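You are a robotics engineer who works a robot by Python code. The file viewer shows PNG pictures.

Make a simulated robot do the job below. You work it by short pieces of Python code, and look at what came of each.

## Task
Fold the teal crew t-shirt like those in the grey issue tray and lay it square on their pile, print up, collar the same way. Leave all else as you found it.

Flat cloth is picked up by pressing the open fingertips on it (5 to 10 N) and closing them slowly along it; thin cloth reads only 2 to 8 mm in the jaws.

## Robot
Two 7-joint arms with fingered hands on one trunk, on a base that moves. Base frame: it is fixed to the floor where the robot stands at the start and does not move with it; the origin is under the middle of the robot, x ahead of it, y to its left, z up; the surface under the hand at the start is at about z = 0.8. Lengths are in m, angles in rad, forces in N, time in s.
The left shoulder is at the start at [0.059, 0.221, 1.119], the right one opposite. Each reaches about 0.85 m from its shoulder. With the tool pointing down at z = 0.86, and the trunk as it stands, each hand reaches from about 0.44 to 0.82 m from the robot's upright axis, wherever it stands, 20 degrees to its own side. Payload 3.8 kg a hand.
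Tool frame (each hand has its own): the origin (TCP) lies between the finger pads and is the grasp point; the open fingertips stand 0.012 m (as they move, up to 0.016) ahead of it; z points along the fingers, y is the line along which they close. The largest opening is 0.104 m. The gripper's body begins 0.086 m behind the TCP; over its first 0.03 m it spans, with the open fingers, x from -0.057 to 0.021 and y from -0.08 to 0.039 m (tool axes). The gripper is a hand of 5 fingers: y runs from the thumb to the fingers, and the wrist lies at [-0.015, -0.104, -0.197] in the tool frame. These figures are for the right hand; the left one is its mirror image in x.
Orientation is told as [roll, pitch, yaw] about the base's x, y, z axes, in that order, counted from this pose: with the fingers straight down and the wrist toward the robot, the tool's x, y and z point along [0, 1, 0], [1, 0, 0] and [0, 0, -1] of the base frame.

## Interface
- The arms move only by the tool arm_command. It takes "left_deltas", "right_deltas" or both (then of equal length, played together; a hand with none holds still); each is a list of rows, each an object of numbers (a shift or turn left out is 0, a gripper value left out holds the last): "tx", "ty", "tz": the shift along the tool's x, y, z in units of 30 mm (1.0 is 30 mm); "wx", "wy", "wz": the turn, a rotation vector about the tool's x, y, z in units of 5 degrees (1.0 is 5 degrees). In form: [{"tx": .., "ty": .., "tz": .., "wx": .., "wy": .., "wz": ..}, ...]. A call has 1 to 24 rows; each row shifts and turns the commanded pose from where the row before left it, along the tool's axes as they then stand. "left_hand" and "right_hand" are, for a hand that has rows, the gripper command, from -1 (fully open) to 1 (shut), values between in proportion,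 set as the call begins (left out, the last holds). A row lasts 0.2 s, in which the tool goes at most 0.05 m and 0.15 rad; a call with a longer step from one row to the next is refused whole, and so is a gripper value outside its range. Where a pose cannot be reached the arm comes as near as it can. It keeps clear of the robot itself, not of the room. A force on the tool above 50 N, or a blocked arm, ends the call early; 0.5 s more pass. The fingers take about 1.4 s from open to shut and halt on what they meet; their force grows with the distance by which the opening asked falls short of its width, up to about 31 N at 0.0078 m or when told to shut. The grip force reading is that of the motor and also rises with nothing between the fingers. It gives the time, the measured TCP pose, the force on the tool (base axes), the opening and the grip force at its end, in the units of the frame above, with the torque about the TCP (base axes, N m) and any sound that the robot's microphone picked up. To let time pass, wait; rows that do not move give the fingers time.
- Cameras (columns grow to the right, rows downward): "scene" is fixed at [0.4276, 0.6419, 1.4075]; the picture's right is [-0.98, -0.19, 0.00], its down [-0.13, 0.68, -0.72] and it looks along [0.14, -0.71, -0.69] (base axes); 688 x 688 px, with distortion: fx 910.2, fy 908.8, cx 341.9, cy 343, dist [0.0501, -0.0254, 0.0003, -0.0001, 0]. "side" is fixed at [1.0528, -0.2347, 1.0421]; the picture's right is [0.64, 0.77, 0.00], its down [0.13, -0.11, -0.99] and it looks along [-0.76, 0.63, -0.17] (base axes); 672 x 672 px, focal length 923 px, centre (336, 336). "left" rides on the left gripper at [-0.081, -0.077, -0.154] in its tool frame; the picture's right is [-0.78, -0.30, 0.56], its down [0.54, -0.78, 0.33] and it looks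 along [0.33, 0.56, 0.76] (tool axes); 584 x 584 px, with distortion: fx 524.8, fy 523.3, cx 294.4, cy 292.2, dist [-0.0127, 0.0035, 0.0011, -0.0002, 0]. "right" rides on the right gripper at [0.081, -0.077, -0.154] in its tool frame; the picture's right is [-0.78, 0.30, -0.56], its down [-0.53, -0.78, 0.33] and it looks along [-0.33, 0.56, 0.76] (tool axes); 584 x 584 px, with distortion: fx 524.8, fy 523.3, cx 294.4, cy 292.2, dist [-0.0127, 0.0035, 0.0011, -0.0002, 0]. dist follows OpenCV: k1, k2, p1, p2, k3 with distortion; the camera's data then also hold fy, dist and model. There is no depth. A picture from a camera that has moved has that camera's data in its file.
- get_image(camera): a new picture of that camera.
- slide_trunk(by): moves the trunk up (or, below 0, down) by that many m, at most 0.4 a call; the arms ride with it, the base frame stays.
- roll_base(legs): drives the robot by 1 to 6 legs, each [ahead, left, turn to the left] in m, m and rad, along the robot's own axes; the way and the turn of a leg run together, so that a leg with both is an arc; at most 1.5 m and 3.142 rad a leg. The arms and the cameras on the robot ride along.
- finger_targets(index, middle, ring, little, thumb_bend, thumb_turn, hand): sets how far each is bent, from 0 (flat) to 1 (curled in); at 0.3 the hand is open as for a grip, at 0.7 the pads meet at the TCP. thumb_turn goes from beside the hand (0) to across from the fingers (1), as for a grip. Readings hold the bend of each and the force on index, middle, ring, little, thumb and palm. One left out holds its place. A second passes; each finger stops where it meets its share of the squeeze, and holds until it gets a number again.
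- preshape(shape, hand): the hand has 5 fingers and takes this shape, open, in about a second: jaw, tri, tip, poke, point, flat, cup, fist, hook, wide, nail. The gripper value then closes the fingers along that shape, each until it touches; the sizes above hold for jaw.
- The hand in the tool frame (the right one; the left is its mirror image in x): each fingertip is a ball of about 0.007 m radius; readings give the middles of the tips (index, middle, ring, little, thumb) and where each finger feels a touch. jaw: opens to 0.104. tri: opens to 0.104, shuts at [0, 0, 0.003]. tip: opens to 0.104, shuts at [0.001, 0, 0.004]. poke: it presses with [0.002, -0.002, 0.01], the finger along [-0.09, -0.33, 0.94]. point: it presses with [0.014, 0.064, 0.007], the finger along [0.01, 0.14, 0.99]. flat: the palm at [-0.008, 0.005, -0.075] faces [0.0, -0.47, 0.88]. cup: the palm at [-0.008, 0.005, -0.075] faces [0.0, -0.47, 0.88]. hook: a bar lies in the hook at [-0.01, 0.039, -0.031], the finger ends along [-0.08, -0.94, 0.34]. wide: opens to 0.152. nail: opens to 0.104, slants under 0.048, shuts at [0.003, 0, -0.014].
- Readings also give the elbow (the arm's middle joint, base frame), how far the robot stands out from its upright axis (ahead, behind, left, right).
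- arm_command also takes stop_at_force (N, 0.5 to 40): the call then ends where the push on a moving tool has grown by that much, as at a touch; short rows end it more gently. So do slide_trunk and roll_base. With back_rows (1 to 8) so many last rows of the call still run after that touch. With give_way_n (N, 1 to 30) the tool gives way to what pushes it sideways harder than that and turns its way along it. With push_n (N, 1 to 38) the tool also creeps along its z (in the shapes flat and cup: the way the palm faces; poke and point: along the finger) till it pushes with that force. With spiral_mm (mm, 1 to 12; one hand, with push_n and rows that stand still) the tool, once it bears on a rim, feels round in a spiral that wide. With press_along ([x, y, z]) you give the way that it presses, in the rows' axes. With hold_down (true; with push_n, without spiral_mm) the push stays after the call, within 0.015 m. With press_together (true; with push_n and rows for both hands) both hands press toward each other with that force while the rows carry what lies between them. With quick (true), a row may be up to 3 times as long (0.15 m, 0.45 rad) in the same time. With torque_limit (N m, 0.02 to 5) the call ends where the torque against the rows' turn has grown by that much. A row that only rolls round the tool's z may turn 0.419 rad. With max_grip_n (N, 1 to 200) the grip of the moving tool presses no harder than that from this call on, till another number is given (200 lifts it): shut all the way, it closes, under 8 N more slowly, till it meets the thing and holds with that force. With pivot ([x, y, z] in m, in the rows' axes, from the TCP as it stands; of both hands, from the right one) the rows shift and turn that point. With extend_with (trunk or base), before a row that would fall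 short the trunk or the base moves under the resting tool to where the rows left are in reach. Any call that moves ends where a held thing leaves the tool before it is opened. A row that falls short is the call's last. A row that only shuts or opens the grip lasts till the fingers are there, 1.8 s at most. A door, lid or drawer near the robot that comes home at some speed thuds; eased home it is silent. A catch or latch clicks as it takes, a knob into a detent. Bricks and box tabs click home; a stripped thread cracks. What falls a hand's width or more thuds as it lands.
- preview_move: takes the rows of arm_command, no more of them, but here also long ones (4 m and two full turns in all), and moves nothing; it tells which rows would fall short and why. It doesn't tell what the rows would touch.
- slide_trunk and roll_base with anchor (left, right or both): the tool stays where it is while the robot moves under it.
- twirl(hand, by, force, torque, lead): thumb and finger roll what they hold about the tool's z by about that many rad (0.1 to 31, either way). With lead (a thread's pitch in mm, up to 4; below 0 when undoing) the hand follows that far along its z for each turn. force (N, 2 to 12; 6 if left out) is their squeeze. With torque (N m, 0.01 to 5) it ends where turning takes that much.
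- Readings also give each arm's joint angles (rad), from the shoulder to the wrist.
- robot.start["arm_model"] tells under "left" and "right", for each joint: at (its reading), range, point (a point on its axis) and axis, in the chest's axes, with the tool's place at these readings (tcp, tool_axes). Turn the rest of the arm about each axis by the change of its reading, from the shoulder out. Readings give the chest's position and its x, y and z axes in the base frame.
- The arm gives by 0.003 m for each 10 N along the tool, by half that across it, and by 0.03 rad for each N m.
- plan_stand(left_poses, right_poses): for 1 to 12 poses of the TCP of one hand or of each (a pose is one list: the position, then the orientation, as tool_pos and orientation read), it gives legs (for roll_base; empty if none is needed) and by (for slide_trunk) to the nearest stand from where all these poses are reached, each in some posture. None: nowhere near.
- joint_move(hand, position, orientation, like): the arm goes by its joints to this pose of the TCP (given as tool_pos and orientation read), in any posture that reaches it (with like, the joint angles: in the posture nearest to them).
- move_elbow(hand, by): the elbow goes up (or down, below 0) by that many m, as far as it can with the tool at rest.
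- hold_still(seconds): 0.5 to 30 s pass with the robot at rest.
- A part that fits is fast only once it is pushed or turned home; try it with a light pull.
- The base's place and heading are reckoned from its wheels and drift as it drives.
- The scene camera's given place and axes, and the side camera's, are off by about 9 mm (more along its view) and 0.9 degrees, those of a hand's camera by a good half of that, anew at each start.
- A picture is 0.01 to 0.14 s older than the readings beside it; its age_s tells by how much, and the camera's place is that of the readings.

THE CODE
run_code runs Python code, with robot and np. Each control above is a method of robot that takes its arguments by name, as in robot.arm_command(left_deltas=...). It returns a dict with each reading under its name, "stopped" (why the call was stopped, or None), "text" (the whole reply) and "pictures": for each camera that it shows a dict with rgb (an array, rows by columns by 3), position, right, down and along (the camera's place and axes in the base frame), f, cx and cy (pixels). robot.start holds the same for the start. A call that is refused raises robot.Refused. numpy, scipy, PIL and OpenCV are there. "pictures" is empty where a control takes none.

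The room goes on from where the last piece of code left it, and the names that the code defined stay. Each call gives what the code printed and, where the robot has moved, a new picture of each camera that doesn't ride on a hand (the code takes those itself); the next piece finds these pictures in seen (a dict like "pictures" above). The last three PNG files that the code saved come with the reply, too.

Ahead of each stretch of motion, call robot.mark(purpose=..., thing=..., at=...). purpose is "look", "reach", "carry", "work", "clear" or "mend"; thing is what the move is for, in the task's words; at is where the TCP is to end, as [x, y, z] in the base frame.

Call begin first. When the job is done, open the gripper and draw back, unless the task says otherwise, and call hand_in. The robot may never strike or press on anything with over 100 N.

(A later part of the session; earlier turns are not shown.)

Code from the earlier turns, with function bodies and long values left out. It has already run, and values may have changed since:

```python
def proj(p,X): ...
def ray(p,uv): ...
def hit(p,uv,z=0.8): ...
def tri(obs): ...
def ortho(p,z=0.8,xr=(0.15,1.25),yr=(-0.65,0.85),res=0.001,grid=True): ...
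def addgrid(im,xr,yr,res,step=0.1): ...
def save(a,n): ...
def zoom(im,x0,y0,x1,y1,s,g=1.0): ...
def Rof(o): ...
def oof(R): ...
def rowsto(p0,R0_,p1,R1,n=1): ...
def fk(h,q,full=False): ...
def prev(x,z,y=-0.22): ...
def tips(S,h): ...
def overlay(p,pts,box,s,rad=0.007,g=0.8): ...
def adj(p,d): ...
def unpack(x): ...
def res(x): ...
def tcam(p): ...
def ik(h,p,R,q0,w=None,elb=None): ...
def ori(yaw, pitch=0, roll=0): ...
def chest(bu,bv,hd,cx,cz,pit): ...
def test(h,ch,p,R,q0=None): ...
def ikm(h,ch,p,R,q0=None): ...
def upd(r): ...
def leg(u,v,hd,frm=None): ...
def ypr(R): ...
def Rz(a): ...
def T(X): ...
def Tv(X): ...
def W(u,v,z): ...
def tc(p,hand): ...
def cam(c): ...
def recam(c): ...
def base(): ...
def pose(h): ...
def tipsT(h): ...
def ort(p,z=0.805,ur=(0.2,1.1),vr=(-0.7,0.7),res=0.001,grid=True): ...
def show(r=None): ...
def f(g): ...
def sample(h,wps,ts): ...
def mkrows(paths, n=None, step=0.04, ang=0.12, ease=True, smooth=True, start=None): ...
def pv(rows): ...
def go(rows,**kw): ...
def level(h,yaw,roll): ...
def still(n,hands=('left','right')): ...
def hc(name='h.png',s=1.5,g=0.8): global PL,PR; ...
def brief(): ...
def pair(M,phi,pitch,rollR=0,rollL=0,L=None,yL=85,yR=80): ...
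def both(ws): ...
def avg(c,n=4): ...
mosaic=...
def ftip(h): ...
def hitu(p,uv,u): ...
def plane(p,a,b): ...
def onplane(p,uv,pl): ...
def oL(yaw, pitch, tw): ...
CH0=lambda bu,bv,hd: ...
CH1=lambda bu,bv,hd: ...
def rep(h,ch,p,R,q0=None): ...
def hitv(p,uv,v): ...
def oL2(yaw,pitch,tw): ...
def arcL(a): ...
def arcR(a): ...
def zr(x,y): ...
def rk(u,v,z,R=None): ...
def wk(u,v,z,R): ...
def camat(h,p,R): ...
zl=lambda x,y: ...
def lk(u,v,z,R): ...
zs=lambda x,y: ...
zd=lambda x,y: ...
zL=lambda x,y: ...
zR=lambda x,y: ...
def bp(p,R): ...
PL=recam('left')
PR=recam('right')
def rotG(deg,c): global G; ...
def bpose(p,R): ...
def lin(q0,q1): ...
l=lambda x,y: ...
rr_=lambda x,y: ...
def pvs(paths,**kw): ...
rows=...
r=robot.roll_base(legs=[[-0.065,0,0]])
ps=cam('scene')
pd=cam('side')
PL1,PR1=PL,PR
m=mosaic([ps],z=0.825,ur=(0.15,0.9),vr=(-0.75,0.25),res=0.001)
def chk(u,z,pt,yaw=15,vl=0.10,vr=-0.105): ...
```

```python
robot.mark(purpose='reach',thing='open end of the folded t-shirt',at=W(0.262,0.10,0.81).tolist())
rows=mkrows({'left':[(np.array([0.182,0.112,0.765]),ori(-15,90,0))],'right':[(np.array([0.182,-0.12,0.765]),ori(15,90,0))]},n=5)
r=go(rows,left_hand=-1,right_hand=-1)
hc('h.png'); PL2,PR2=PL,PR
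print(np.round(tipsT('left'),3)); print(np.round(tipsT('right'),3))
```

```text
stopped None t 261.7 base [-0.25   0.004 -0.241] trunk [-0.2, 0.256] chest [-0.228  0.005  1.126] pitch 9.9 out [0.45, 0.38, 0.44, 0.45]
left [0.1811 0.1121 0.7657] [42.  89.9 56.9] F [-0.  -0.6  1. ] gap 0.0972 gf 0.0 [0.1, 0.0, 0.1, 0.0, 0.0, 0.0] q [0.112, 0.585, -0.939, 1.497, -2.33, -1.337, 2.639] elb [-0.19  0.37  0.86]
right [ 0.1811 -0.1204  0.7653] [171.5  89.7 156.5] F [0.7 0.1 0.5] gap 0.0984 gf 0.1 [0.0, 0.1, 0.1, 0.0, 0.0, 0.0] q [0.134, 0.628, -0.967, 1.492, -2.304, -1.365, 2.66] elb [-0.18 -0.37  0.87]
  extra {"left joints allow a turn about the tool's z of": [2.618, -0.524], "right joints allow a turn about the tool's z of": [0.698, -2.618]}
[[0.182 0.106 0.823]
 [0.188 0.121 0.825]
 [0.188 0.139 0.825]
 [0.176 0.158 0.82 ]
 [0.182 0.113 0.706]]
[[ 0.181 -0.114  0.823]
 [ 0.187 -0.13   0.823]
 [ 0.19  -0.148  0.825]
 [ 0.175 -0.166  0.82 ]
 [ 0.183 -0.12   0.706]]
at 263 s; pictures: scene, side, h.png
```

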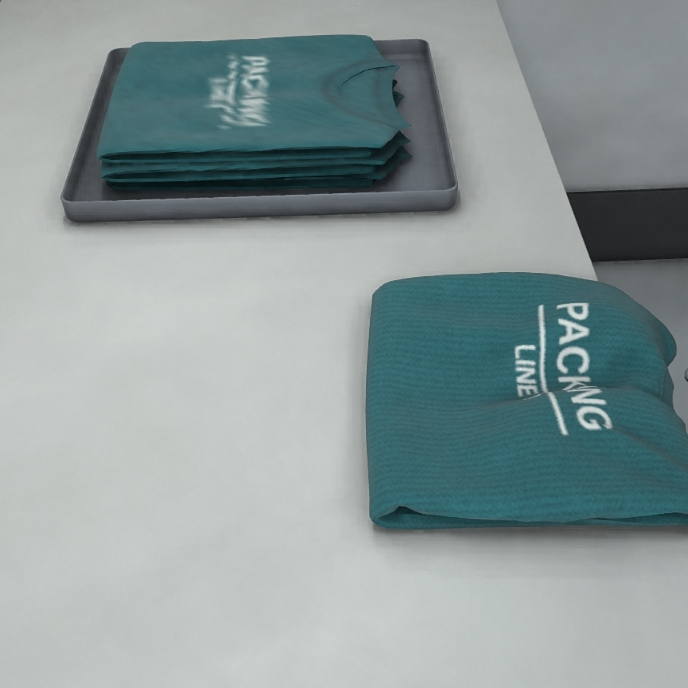

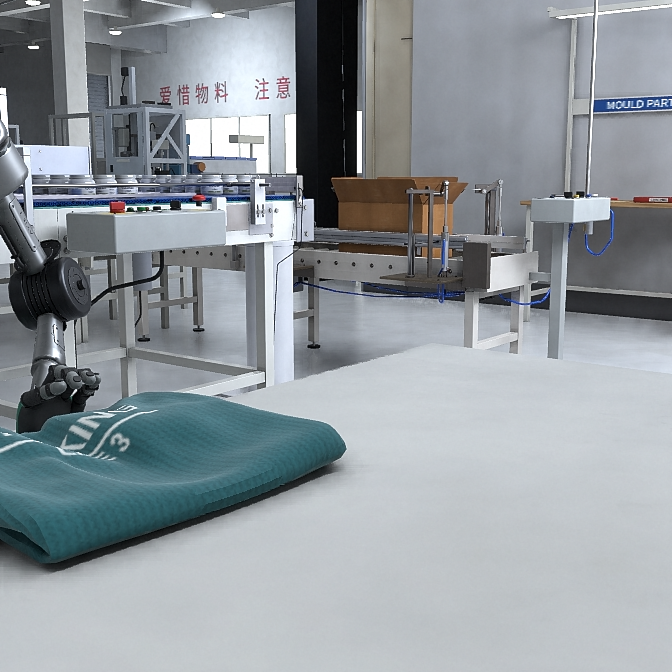

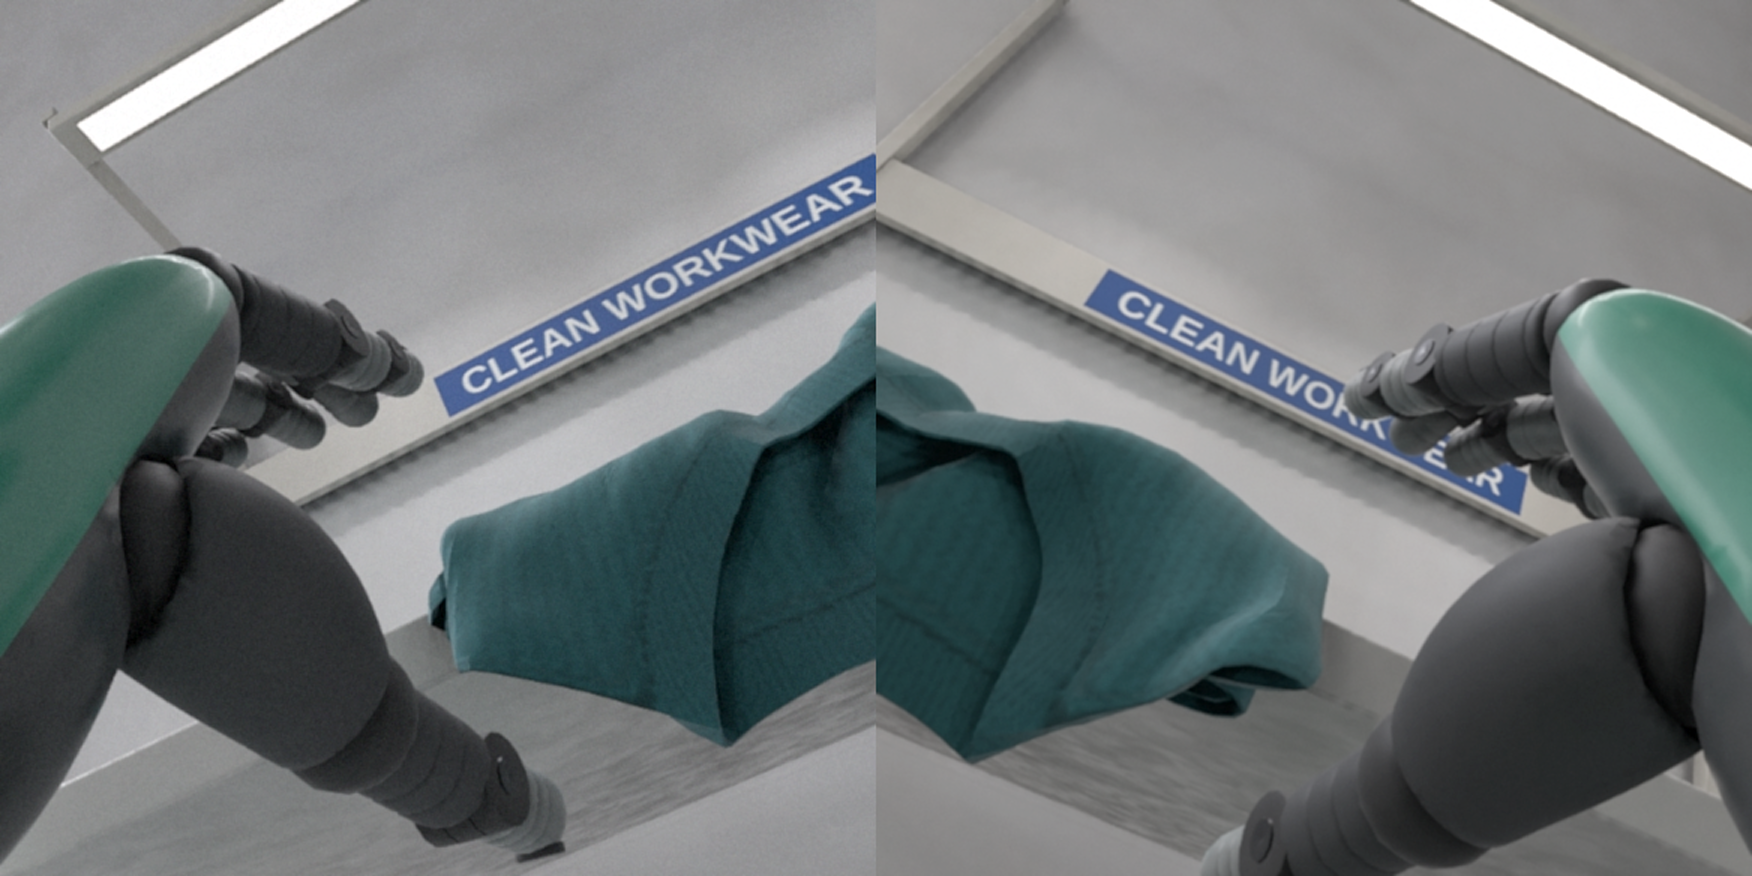

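```python
save(zoom(PL2['rgb'],260,250,584,520,4,0.6),'b1.png')
save(zoom(PR2['rgb'],0,250,330,530,4,0.6),'b2.png')
print('L shoulder corner',tri([(PL1,(580/1.5,850/1.5)),(PL2,(458/1.5,670/1.5))]))
print('L hem bit',tri([(PL1,(540/1.5,757/1.5)),(PL2,(432/1.5,622/1.5))]))
for nm,uv in [('collar tip L',(727,746)),('seam L',(665,712)),('sh mid',(560,686)),('corner',(458,670))]:
    print(nm, [np.round(hitu(PL2,(uv[0]/1.5,uv[1]/1.5),u),3) for u in (0.23,0.245,0.26)])
for nm,uv in [('collar tip R',(972,762)),('seam R',(1045,728)),('sh',(1170,697)),('sh2',(1220,667)),('corner',(1308,686)),('edge',(1322,660)),('hem',(1243,712)),('hem2',(1253,692))]:
    print(nm, [np.round(hitu(PR2,((uv[0]-876)/1.5,uv[1]/1.5),u),3) for u in (0.23,0.245,0.26)])
```

```text
L shoulder corner (array([0.24002617, 0.13039003, 0.75870088]), [array([ 1.3, -0.3]), array([-1.3,  0.2])])
L hem bit (array([0.27524741, 0.14222594, 0.78959503]), [array([ 0.4, -0.1]), array([-0.4,  0.1])])
collar tip L [array([0.23 , 0.069, 0.712]), array([0.245, 0.069, 0.713]), array([0.26 , 0.069, 0.715])]
seam L [array([0.23 , 0.08 , 0.724]), array([0.245, 0.08 , 0.727]), array([0.26, 0.08, 0.73])]
sh mid [array([0.23 , 0.102, 0.74 ]), array([0.245, 0.104, 0.744]), array([0.26 , 0.106, 0.748])]
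corner [array([0.23 , 0.127, 0.755]), array([0.245, 0.131, 0.76 ]), array([0.26 , 0.135, 0.765])]
collar tip R [array([ 0.23 , -0.061,  0.707]), array([ 0.245, -0.06 ,  0.709]), array([ 0.26 , -0.059,  0.71 ])]
seam R [array([ 0.23 , -0.073,  0.72 ]), array([ 0.245, -0.073,  0.723]), array([ 0.26 , -0.072,  0.725])]
sh [array([ 0.23 , -0.099,  0.739]), array([ 0.245, -0.1  ,  0.743]), array([ 0.26 , -0.102,  0.746])]
sh2 [array([ 0.23 , -0.109,  0.752]), array([ 0.245, -0.111,  0.756]), array([ 0.26 , -0.113,  0.761])]
corner [array([ 0.23 , -0.134,  0.757]), array([ 0.245, -0.138,  0.762]), array([ 0.26 , -0.142,  0.767])]
edge [array([ 0.23 , -0.136,  0.766]), array([ 0.245, -0.14 ,  0.771]), array([ 0.26 , -0.144,  0.776])]
hem [array([ 0.23 , -0.119,  0.743]), array([ 0.245, -0.122,  0.747]), array([ 0.26 , -0.125,  0.751])]
hem2 [array([ 0.23 , -0.12 ,  0.749]), array([ 0.245, -0.123,  0.753]), array([ 0.26 , -0.126,  0.758])]
at 263 s; pictures: b1.png, b2.png
```

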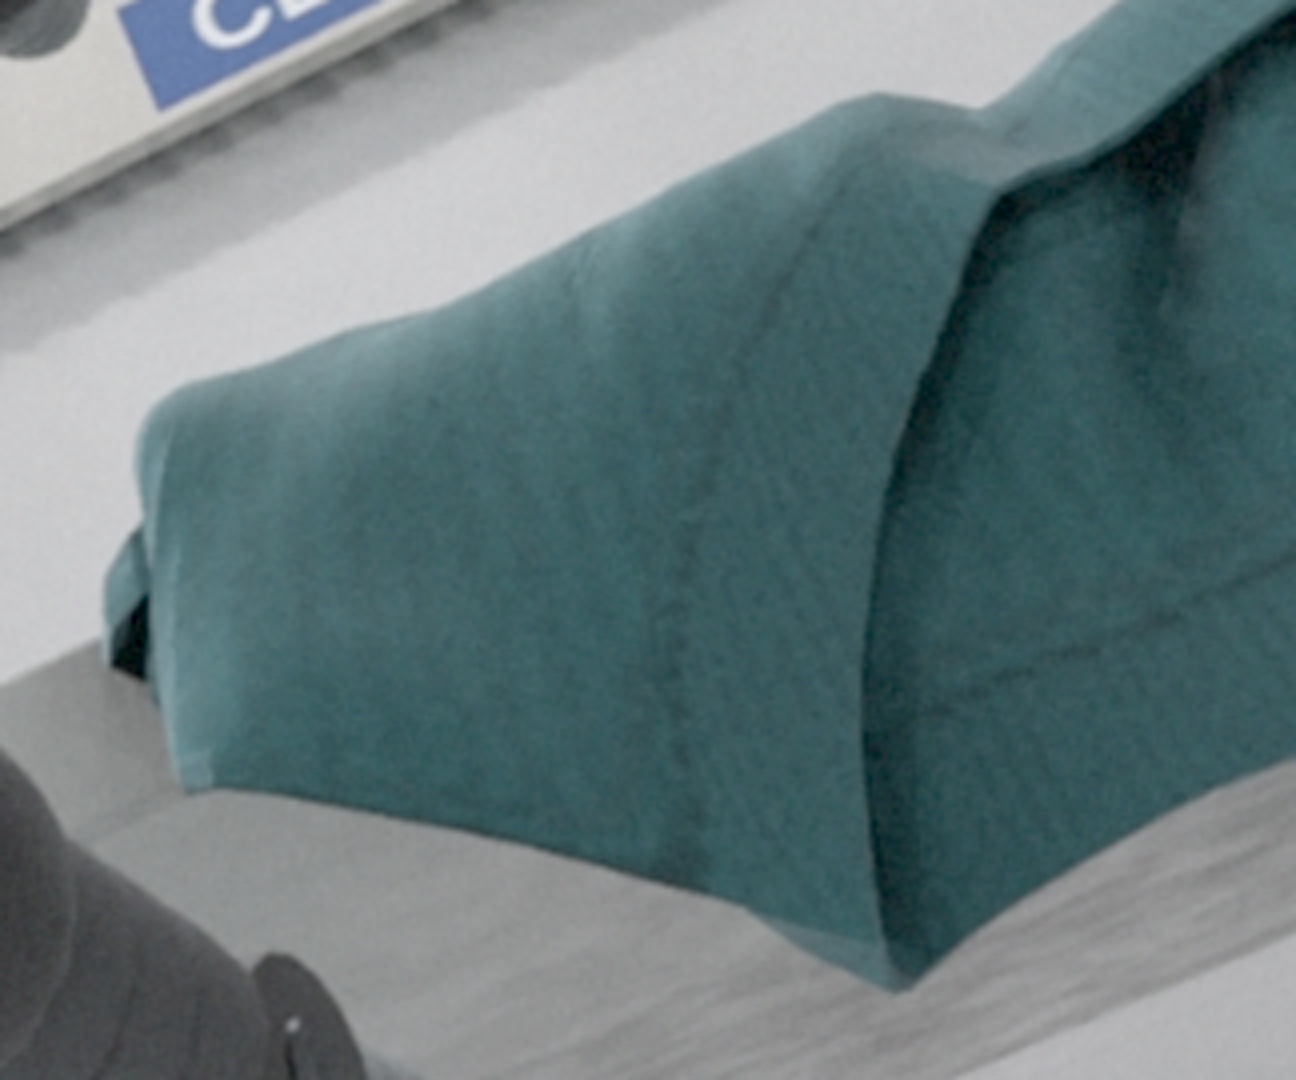

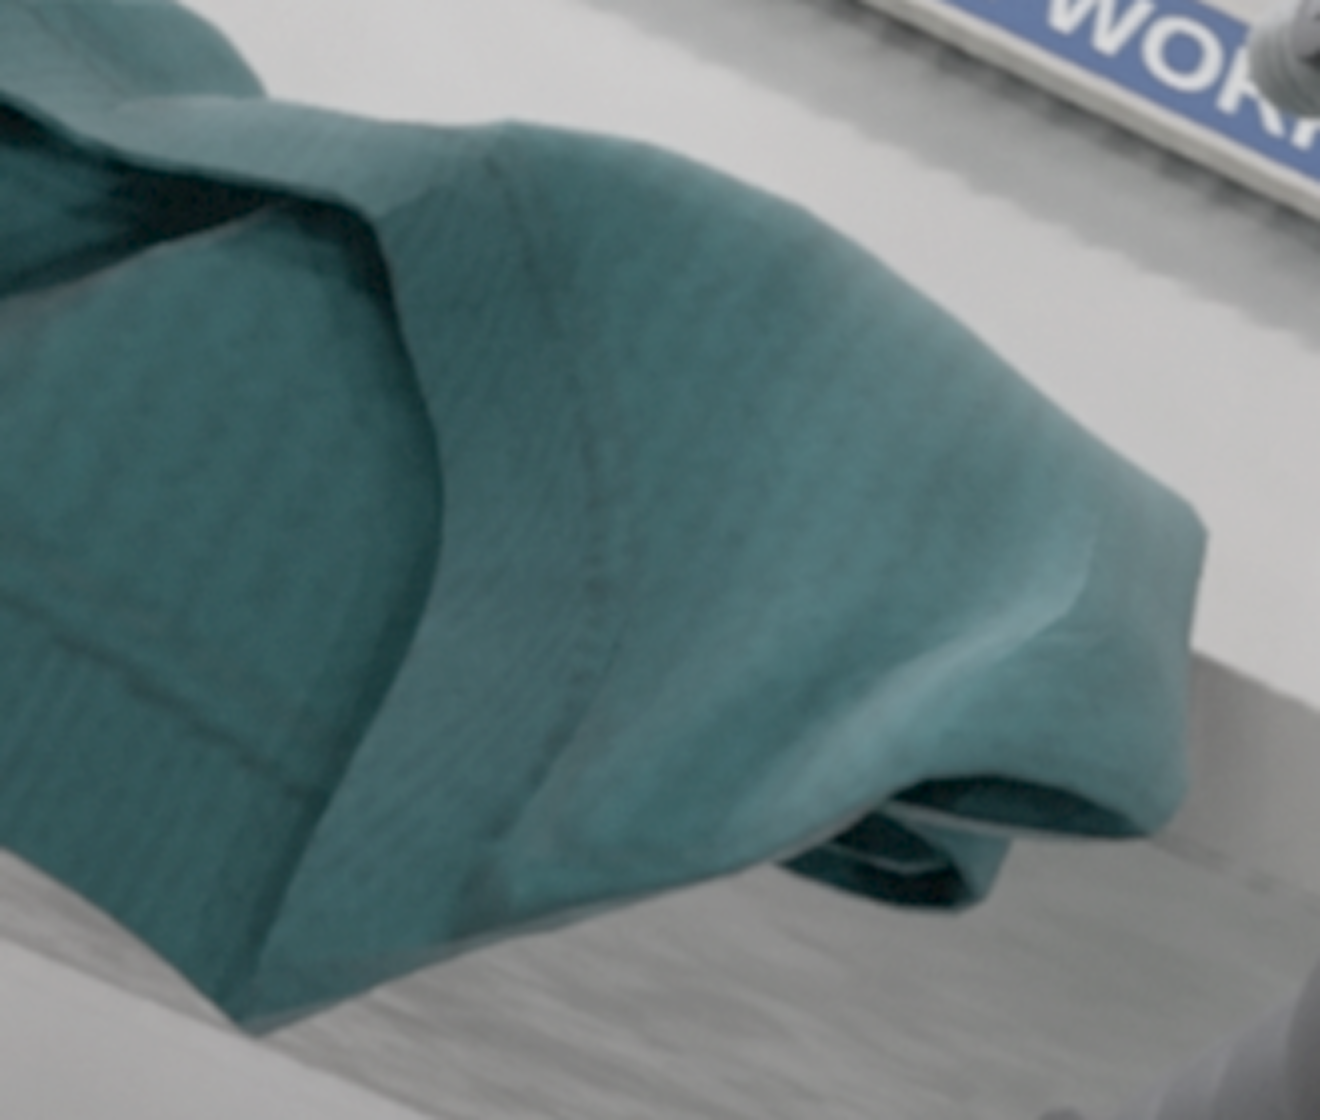

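```python
def th(u,v,z,R,gap=0.104):
    return (np.array([u,v,z])-R@np.array([0,-(gap/2+0.008),0.002]),R)
def mf(u,v,z,R,h='left',gap=0.104):
    s=1 if h=='left' else -1
    return (np.array([u,v,z])-R@np.array([s*0.011,gap/2+0.007,0.004]),R)
RL=lambda p:ori(-15,p,0); RR=lambda p:ori(15,p,0)
pathL=[th(0.215,0.106,0.722,RL(94)),th(0.255,0.102,0.724,RL(90)),th(0.27,0.102,0.728,RL(78)),mf(0.317,0.103,0.84,RL(68))]
pathR=[th(0.215,-0.108,0.72,RR(94)),th(0.25,-0.10,0.722,RR(94)),th(0.275,-0.098,0.725,RR(92)),th(0.287,-0.098,0.728,RR(88))]
for p,R in pathL: print(np.round(p,3),'thumb',np.round(p+R@[0,-0.06,0.002],3),'mid',np.round(p+R@[0.011,0.059,0.004],3))
for p,R in pathR: print(np.round(p,3),'thumb',np.round(p+R@[0,-0.06,0.002],3),'mid',np.round(p+R@[-0.011,0.059,0.004],3))
rows=mkrows({'left':pathL,'right':pathR},n=10)
x=pv(rows)
```

```text
[0.209 0.108 0.782] thumb [0.215 0.106 0.722] mid [0.212 0.118 0.841]
[0.253 0.103 0.784] thumb [0.255 0.102 0.724] mid [0.26  0.112 0.843]
[0.28  0.099 0.787] thumb [0.27  0.102 0.728] mid [0.299 0.106 0.844]
[0.289 0.099 0.787] thumb [0.269 0.104 0.73 ] mid [0.317 0.103 0.84 ]
[ 0.209 -0.11   0.78 ] thumb [ 0.215 -0.108  0.72 ] mid [ 0.212 -0.12   0.839]
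[ 0.244 -0.102  0.782] thumb [ 0.25  -0.1    0.722] mid [ 0.247 -0.112  0.841]
[ 0.271 -0.099  0.785] thumb [ 0.275 -0.098  0.725] mid [ 0.276 -0.109  0.844]
[ 0.287 -0.098  0.788] thumb [ 0.287 -0.098  0.728] mid [ 0.296 -0.107  0.847]
10 rows: ['every row is in reach']
at 265 s; pictures: scene, side
```

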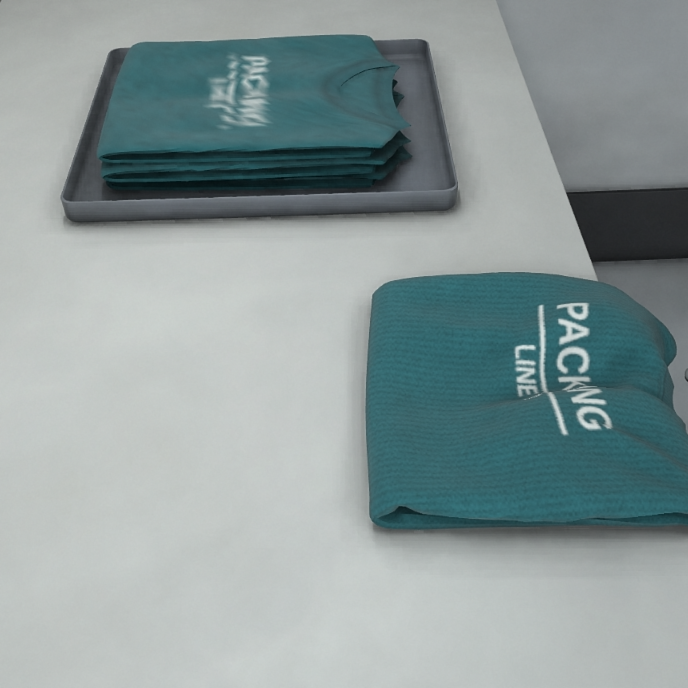

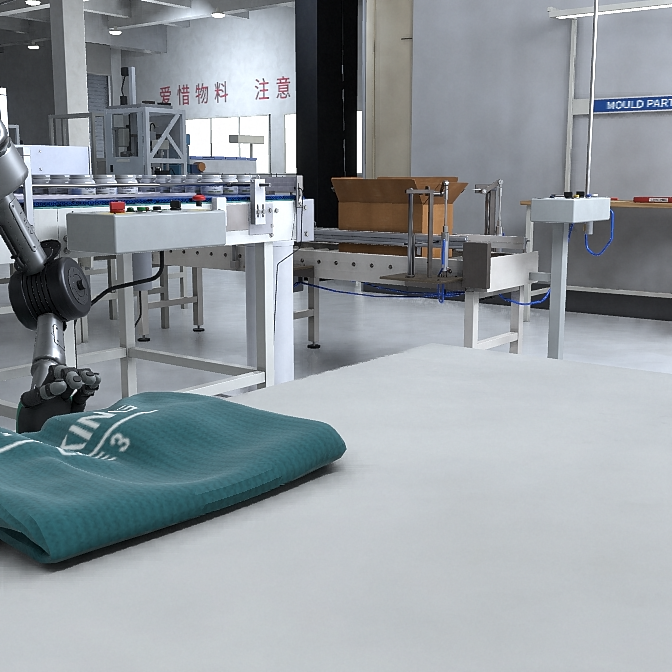

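```python
for uv in [(600,605),(660,578),(720,562),(780,525),(830,498)]:
    print('L',[np.round(hitu(PL1,(uv[0]/1.5,uv[1]/1.5),u),3) for u in (0.25,0.279,0.31)])
for uv in [(1170,635),(1130,590),(1080,553),(1020,527),(960,517)]:
    print('R',[np.round(hitu(PR1,((uv[0]-876)/1.5,uv[1]/1.5),u),3) for u in (0.25,0.279,0.31)])
```

```text
L [array([0.25 , 0.097, 0.821]), array([0.279, 0.101, 0.828]), array([0.31 , 0.106, 0.836])]
L [array([0.25 , 0.076, 0.82 ]), array([0.279, 0.078, 0.827]), array([0.31 , 0.08 , 0.835])]
L [array([0.25 , 0.057, 0.816]), array([0.279, 0.057, 0.823]), array([0.31 , 0.057, 0.83 ])]
L [array([0.25 , 0.036, 0.818]), array([0.279, 0.034, 0.825]), array([0.31 , 0.031, 0.832])]
L [array([0.25 , 0.02 , 0.819]), array([0.279, 0.015, 0.826]), array([0.31 , 0.011, 0.833])]
R [array([ 0.25 , -0.117,  0.817]), array([ 0.279, -0.122,  0.824]), array([ 0.31 , -0.127,  0.83 ])]
R [array([ 0.25 , -0.098,  0.825]), array([ 0.279, -0.101,  0.832]), array([ 0.31 , -0.105,  0.839])]
R [array([ 0.25 , -0.079,  0.828]), array([ 0.279, -0.08 ,  0.836]), array([ 0.31 , -0.081,  0.844])]
R [array([ 0.25 , -0.059,  0.827]), array([ 0.279, -0.057,  0.834]), array([ 0.31 , -0.056,  0.842])]
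R [array([ 0.25 , -0.042,  0.821]), array([ 0.279, -0.038,  0.828]), array([ 0.31 , -0.035,  0.835])]
at 265 s; pictures: none, as the robot has not moved
```

```python
r=go(rows)
hc('h.png')
print(np.round(tipsT('left'),3)); print(np.round(tipsT('right'),3))
```

```text
stopped None t 269.8 base [-0.25   0.004 -0.241] trunk [-0.2, 0.256] chest [-0.228  0.005  1.126] pitch 9.9 out [0.58, 0.38, 0.45, 0.42]
left [0.2898 0.0997 0.7864] [-15.1  68.2   0.2] F [-0.3 -0.5  0.8] gap 0.0972 gf 0.1 [0.1, 0.0, 0.0, 0.1, 0.0, 0.0] q [0.182, 0.586, -0.742, 1.726, -1.95, -0.679, 2.382] elb [-0.16  0.37  0.87]
right [ 0.2877 -0.0978  0.7874] [10.5 87.7 -4.6] F [ 0.6 -0.   0.1] gap 0.0984 gf 0.0 [0.0, 0.0, 0.1, 0.0, 0.0, 0.0] q [0.36, 0.515, -0.946, 1.372, -2.225, -1.155, 2.697] elb [-0.12 -0.34  0.86]
  extra {"left joints allow a turn about the tool's z of": [4.887, -1.571], "right joints allow a turn about the tool's z of": [0.873, -2.793]}
[[0.313 0.087 0.839]
 [0.318 0.103 0.84 ]
 [0.318 0.121 0.842]
 [0.305 0.139 0.843]
 [0.269 0.106 0.731]]
[[ 0.291 -0.091  0.845]
 [ 0.296 -0.107  0.845]
 [ 0.299 -0.125  0.847]
 [ 0.284 -0.144  0.844]
 [ 0.287 -0.098  0.728]]
at 271 s; pictures: scene, side, h.png
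```

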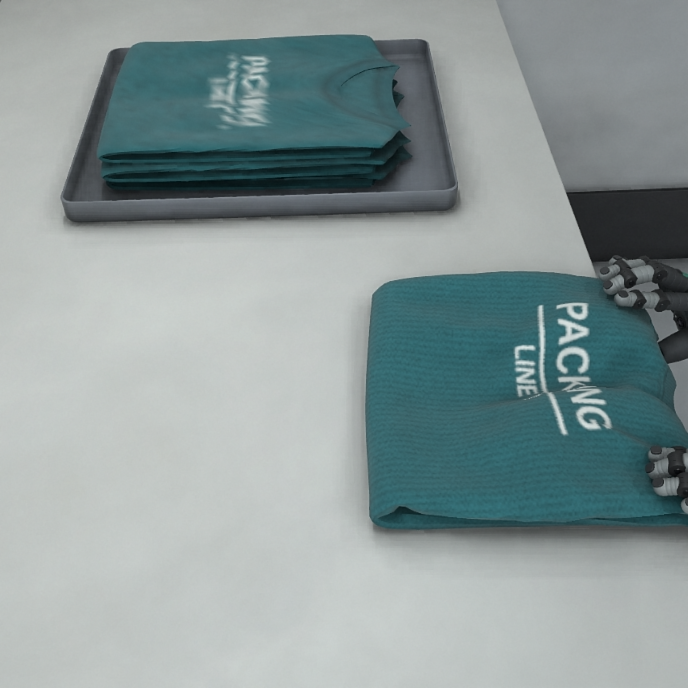

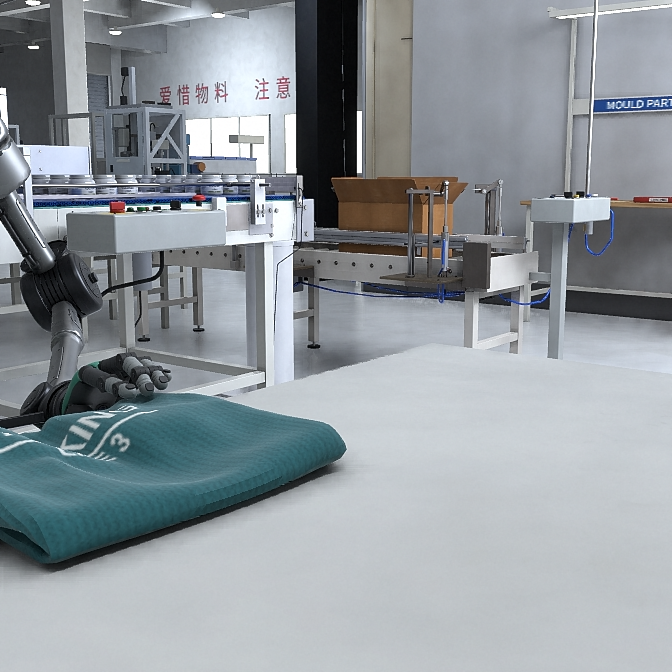

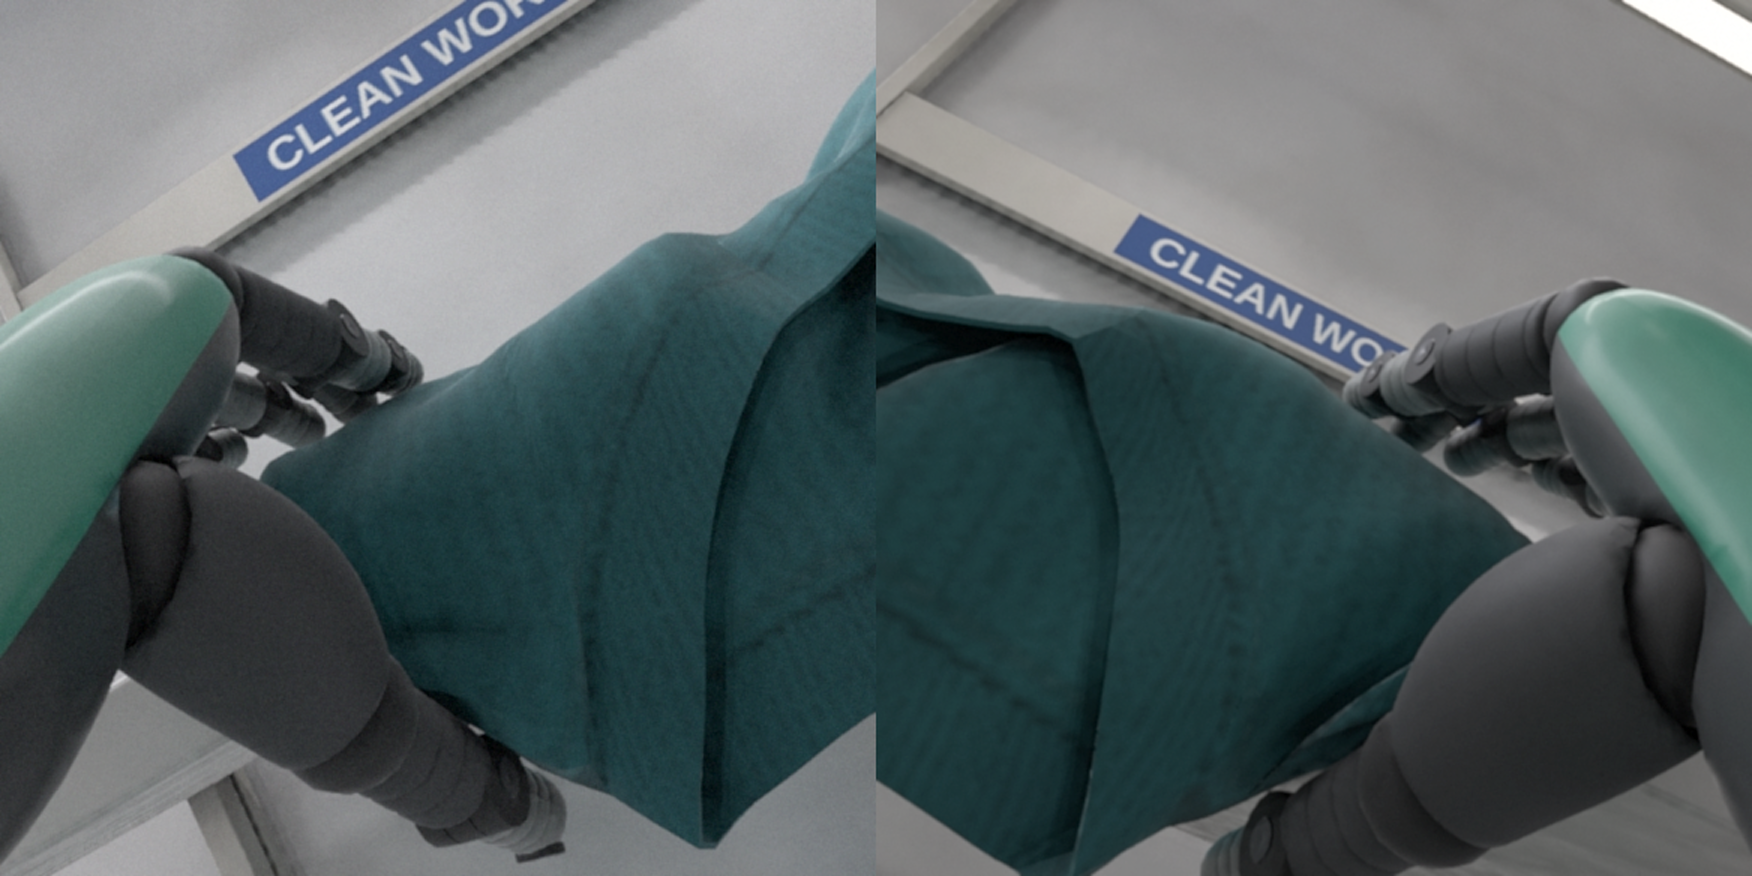

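```python
robot.mark(purpose='work',thing='left side of the folded t-shirt (draw the hem over the edge)',at=W(0.267,0.10,0.76).tolist())
rows=mkrows({'left':[mf(0.318,0.103,0.807,RL(68))]},n=6,ease=False)
r=go(rows,stop_at_force=4)
print(np.round(tipsT('left'),4))
```

```text
stopped stopped in row 6 (left hand): the force on the tool changed by as much as was asked; the commanded pose now lies on the row's line, as far along as the tool got t 273.1 base [-0.25   0.004 -0.241] trunk [-0.2, 0.256] chest [-0.228  0.005  1.126] pitch 9.9 out [0.58, 0.38, 0.44, 0.42]
left [0.2907 0.0987 0.7641] [-15.4  68.4  -0.5] F [ 0.5 -0.1  3.2] gap 0.0972 gf 0.0 [0.1, 0.0, 0.1, 0.0, 0.1, 0.0] q [0.213, 0.565, -0.789, 1.635, -1.997, -0.733, 2.44] elb [-0.16  0.36  0.86]
right [ 0.2873 -0.0978  0.7877] [10.1 87.7 -5. ] F [0.6 0.1 0. ] gap 0.0984 gf 0.1 [0.0, 0.0, 0.0, 0.1, 0.0, 0.1] q [0.36, 0.515, -0.946, 1.37, -2.225, -1.155, 2.697] elb [-0.12 -0.34  0.86]
  extra {"left joints allow a turn about the tool's z of": [4.887, -1.745], 'stopped in row 6 (left hand)': "the force on the tool changed by as much as was asked; the commanded pose now lies on the row's line, as far along as the tool got"}
[[0.3132 0.0859 0.8165]
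 [0.3182 0.1022 0.8175]
 [0.3181 0.1189 0.8188]
 [0.3053 0.1381 0.821 ]
 [0.2704 0.105  0.7086]]
at 273 s; pictures: scene, side
```

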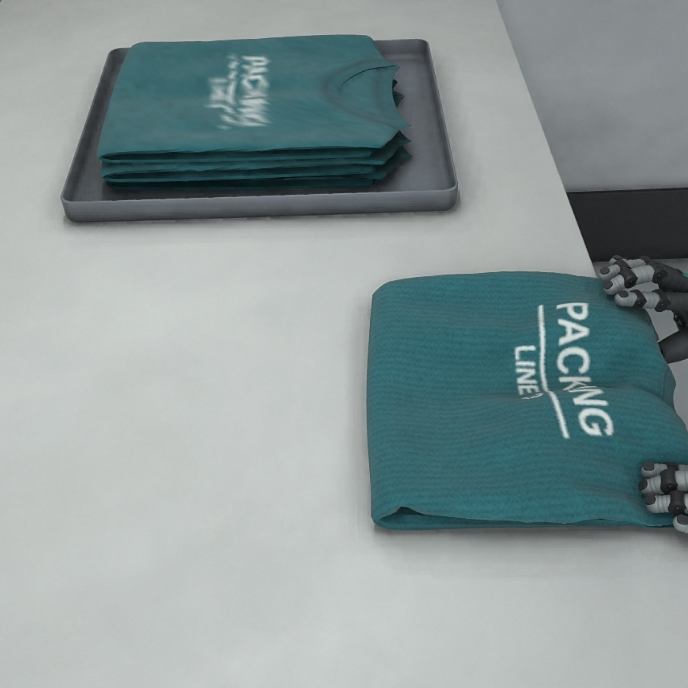

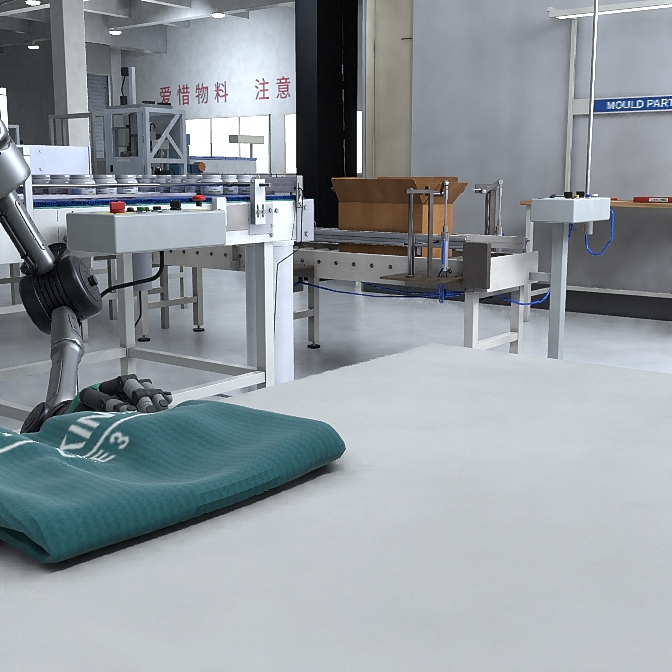

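```python
print(r['text'][:2500])
hc('h.png')
```

```text
clock: 273.1
left_tool_pos: [0.2684, 0.1534, 0.7641]
left_orientation: [0.009, -1.194, -0.047]
left_force: [0.5, 0.0, 3.2]
left_moment: [-0.01, -0.04, -0.01]
left_finger_gap: 0.0972
left_finger_force: 0.0
left_shape: jaw
left_bend: [0.3, 0.3, 0.3, 0.33, 0.35, 0.97]
left_finger forces: [0.1, 0.0, 0.1, 0.0, 0.1, 0.0]
left_fingertips: [[-0.0064, 0.058, 0.004], [0.0107, 0.0591, 0.0042], [0.0268, 0.0586, -0.0004], [0.042, 0.0542, -0.0172], [0.0007, -0.0594, 0.0006]]
left_joint angles: [0.213, 0.565, -0.789, 1.635, -1.997, -0.733, 2.44]
left_elbow: [-0.2251, 0.314, 0.863]
right_tool_pos: [0.3084, -0.039, 0.7877]
right_orientation: [0.087, -1.53, 0.398]
right_force: [0.6, 0.2, 0.0]
right_moment: [0.01, -0.03, 0.03]
right_finger_gap: 0.0984
right_finger_force: 0.1
right_shape: jaw
right_bend: [0.3, 0.3, 0.3, 0.31, 0.34, 0.97]
right_finger forces: [0.0, 0.0, 0.0, 0.1, 0.0, 0.1]
right_fingertips: [[0.0063, 0.0582, 0.0024], [-0.0113, 0.0576, 0.0036], [-0.0289, 0.0595, 0.0015], [-0.0433, 0.0561, -0.0182], [0.0003, -0.0589, 0.0016]]
right_joint angles: [0.36, 0.515, -0.946, 1.37, -2.225, -1.155, 2.697]
right_elbow: [-0.0401, -0.3649, 0.862]
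left joints allow a turn about the tool's z of: [4.887, -1.745]
trunk travel left (down, up): [-0.2, 0.256]
robot x, y, heading: [-0.2378, -0.0583, 0.218]
stands out: [0.58, 0.38, 0.44, 0.42]
chest position: [-0.2174, -0.0522, 1.1263]
chest axes: [[0.9622, 0.2119, -0.1713], [-0.215, 0.9766, 0.0001], [0.1673, 0.0367, 0.9852]]
stopped in row 6 (left hand): the force on the tool changed by as much as was asked; the commanded pose now lies on the row's line, as far along as the tool got
at 276 s; pictures: h.png
```

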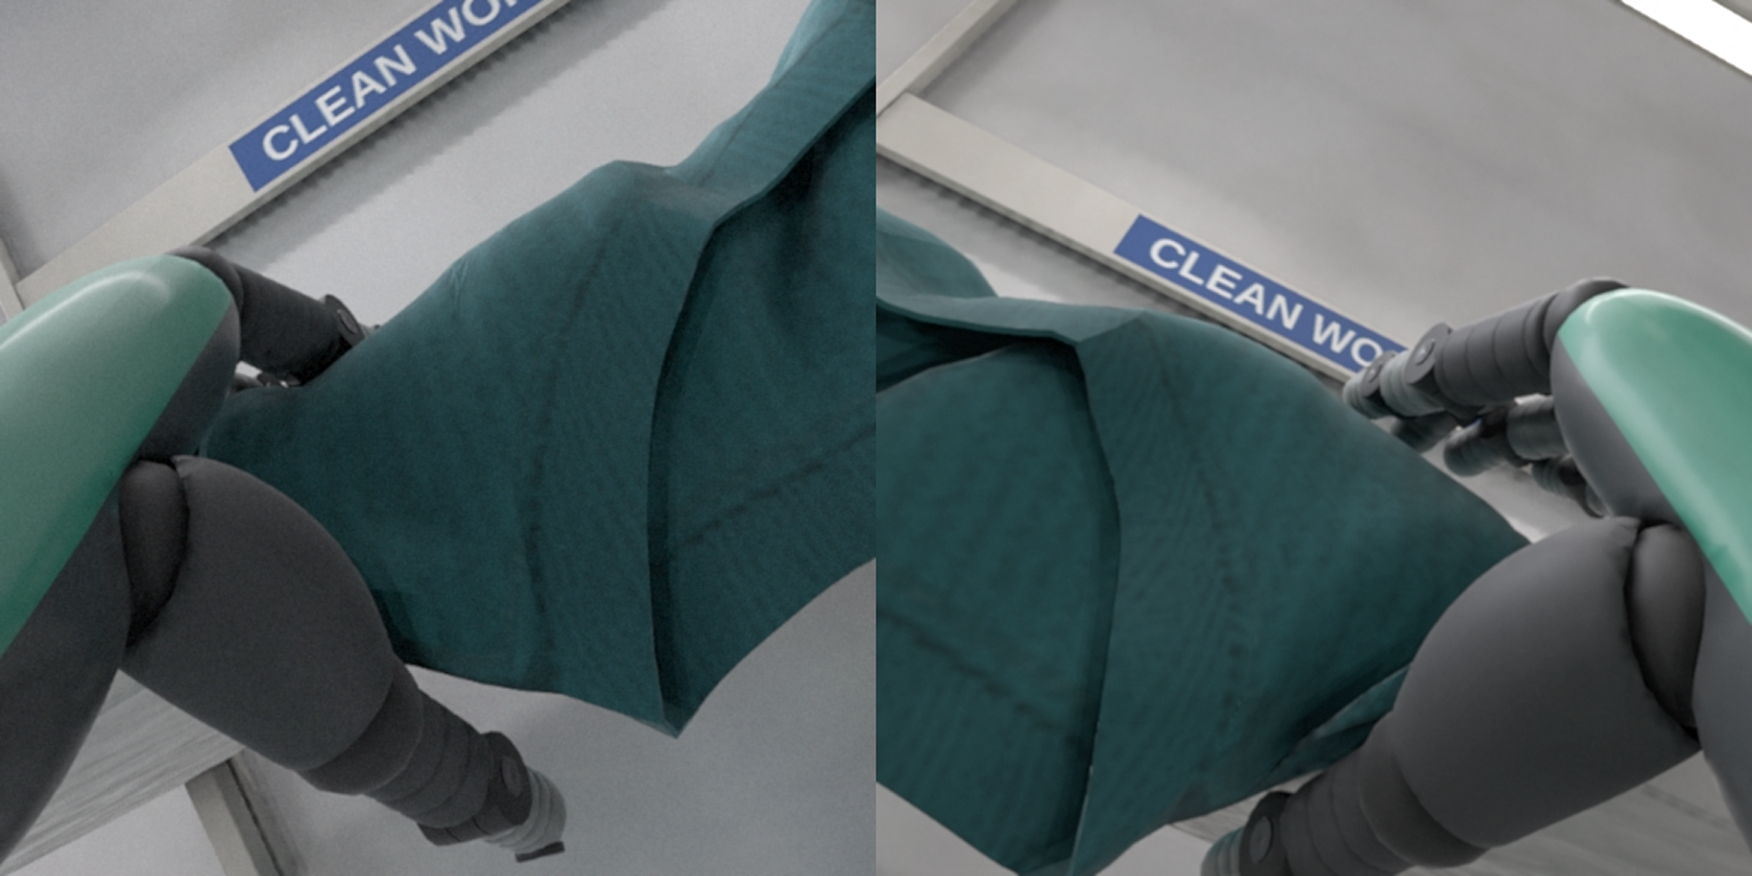

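```python
p,R=pose('left')
rows=mkrows({'left':[(p+[-0.004,0,-0.0015],R),(p+[-0.023,0,-0.0018],R)]},n=5,smooth=False)
r=go(rows)
hc('h.png')
ps=cam('scene')
m=mosaic([ps],z=0.825,ur=(0.15,0.65),vr=(-0.3,0.25),res=0.0006); save(m,'b2.png')
```

```text
stopped None t 279.5 base [-0.25   0.004 -0.241] trunk [-0.2, 0.256] chest [-0.228  0.005  1.126] pitch 9.9 out [0.56, 0.38, 0.45, 0.42]
left [0.2678 0.0993 0.7631] [-14.9  68.1  -0.1] F [ 0.9 -0.   3.2] gap 0.0972 gf 0.0 [0.0, 0.0, 0.0, 0.0, 0.0, 0.0] q [0.15, 0.595, -0.789, 1.698, -1.988, -0.757, 2.409] elb [-0.17  0.37  0.87]
right [ 0.2876 -0.0977  0.7876] [10.3 87.7 -4.9] F [0.8 0.1 0.3] gap 0.0984 gf 0.0 [0.0, 0.1, 0.0, 0.1, 0.1, 0.1] q [0.36, 0.515, -0.946, 1.372, -2.225, -1.155, 2.697] elb [-0.12 -0.34  0.86]
  extra {"left joints allow a turn about the tool's z of": [4.887, -1.745]}
at 282 s; pictures: scene, side, h.png, b2.png
```

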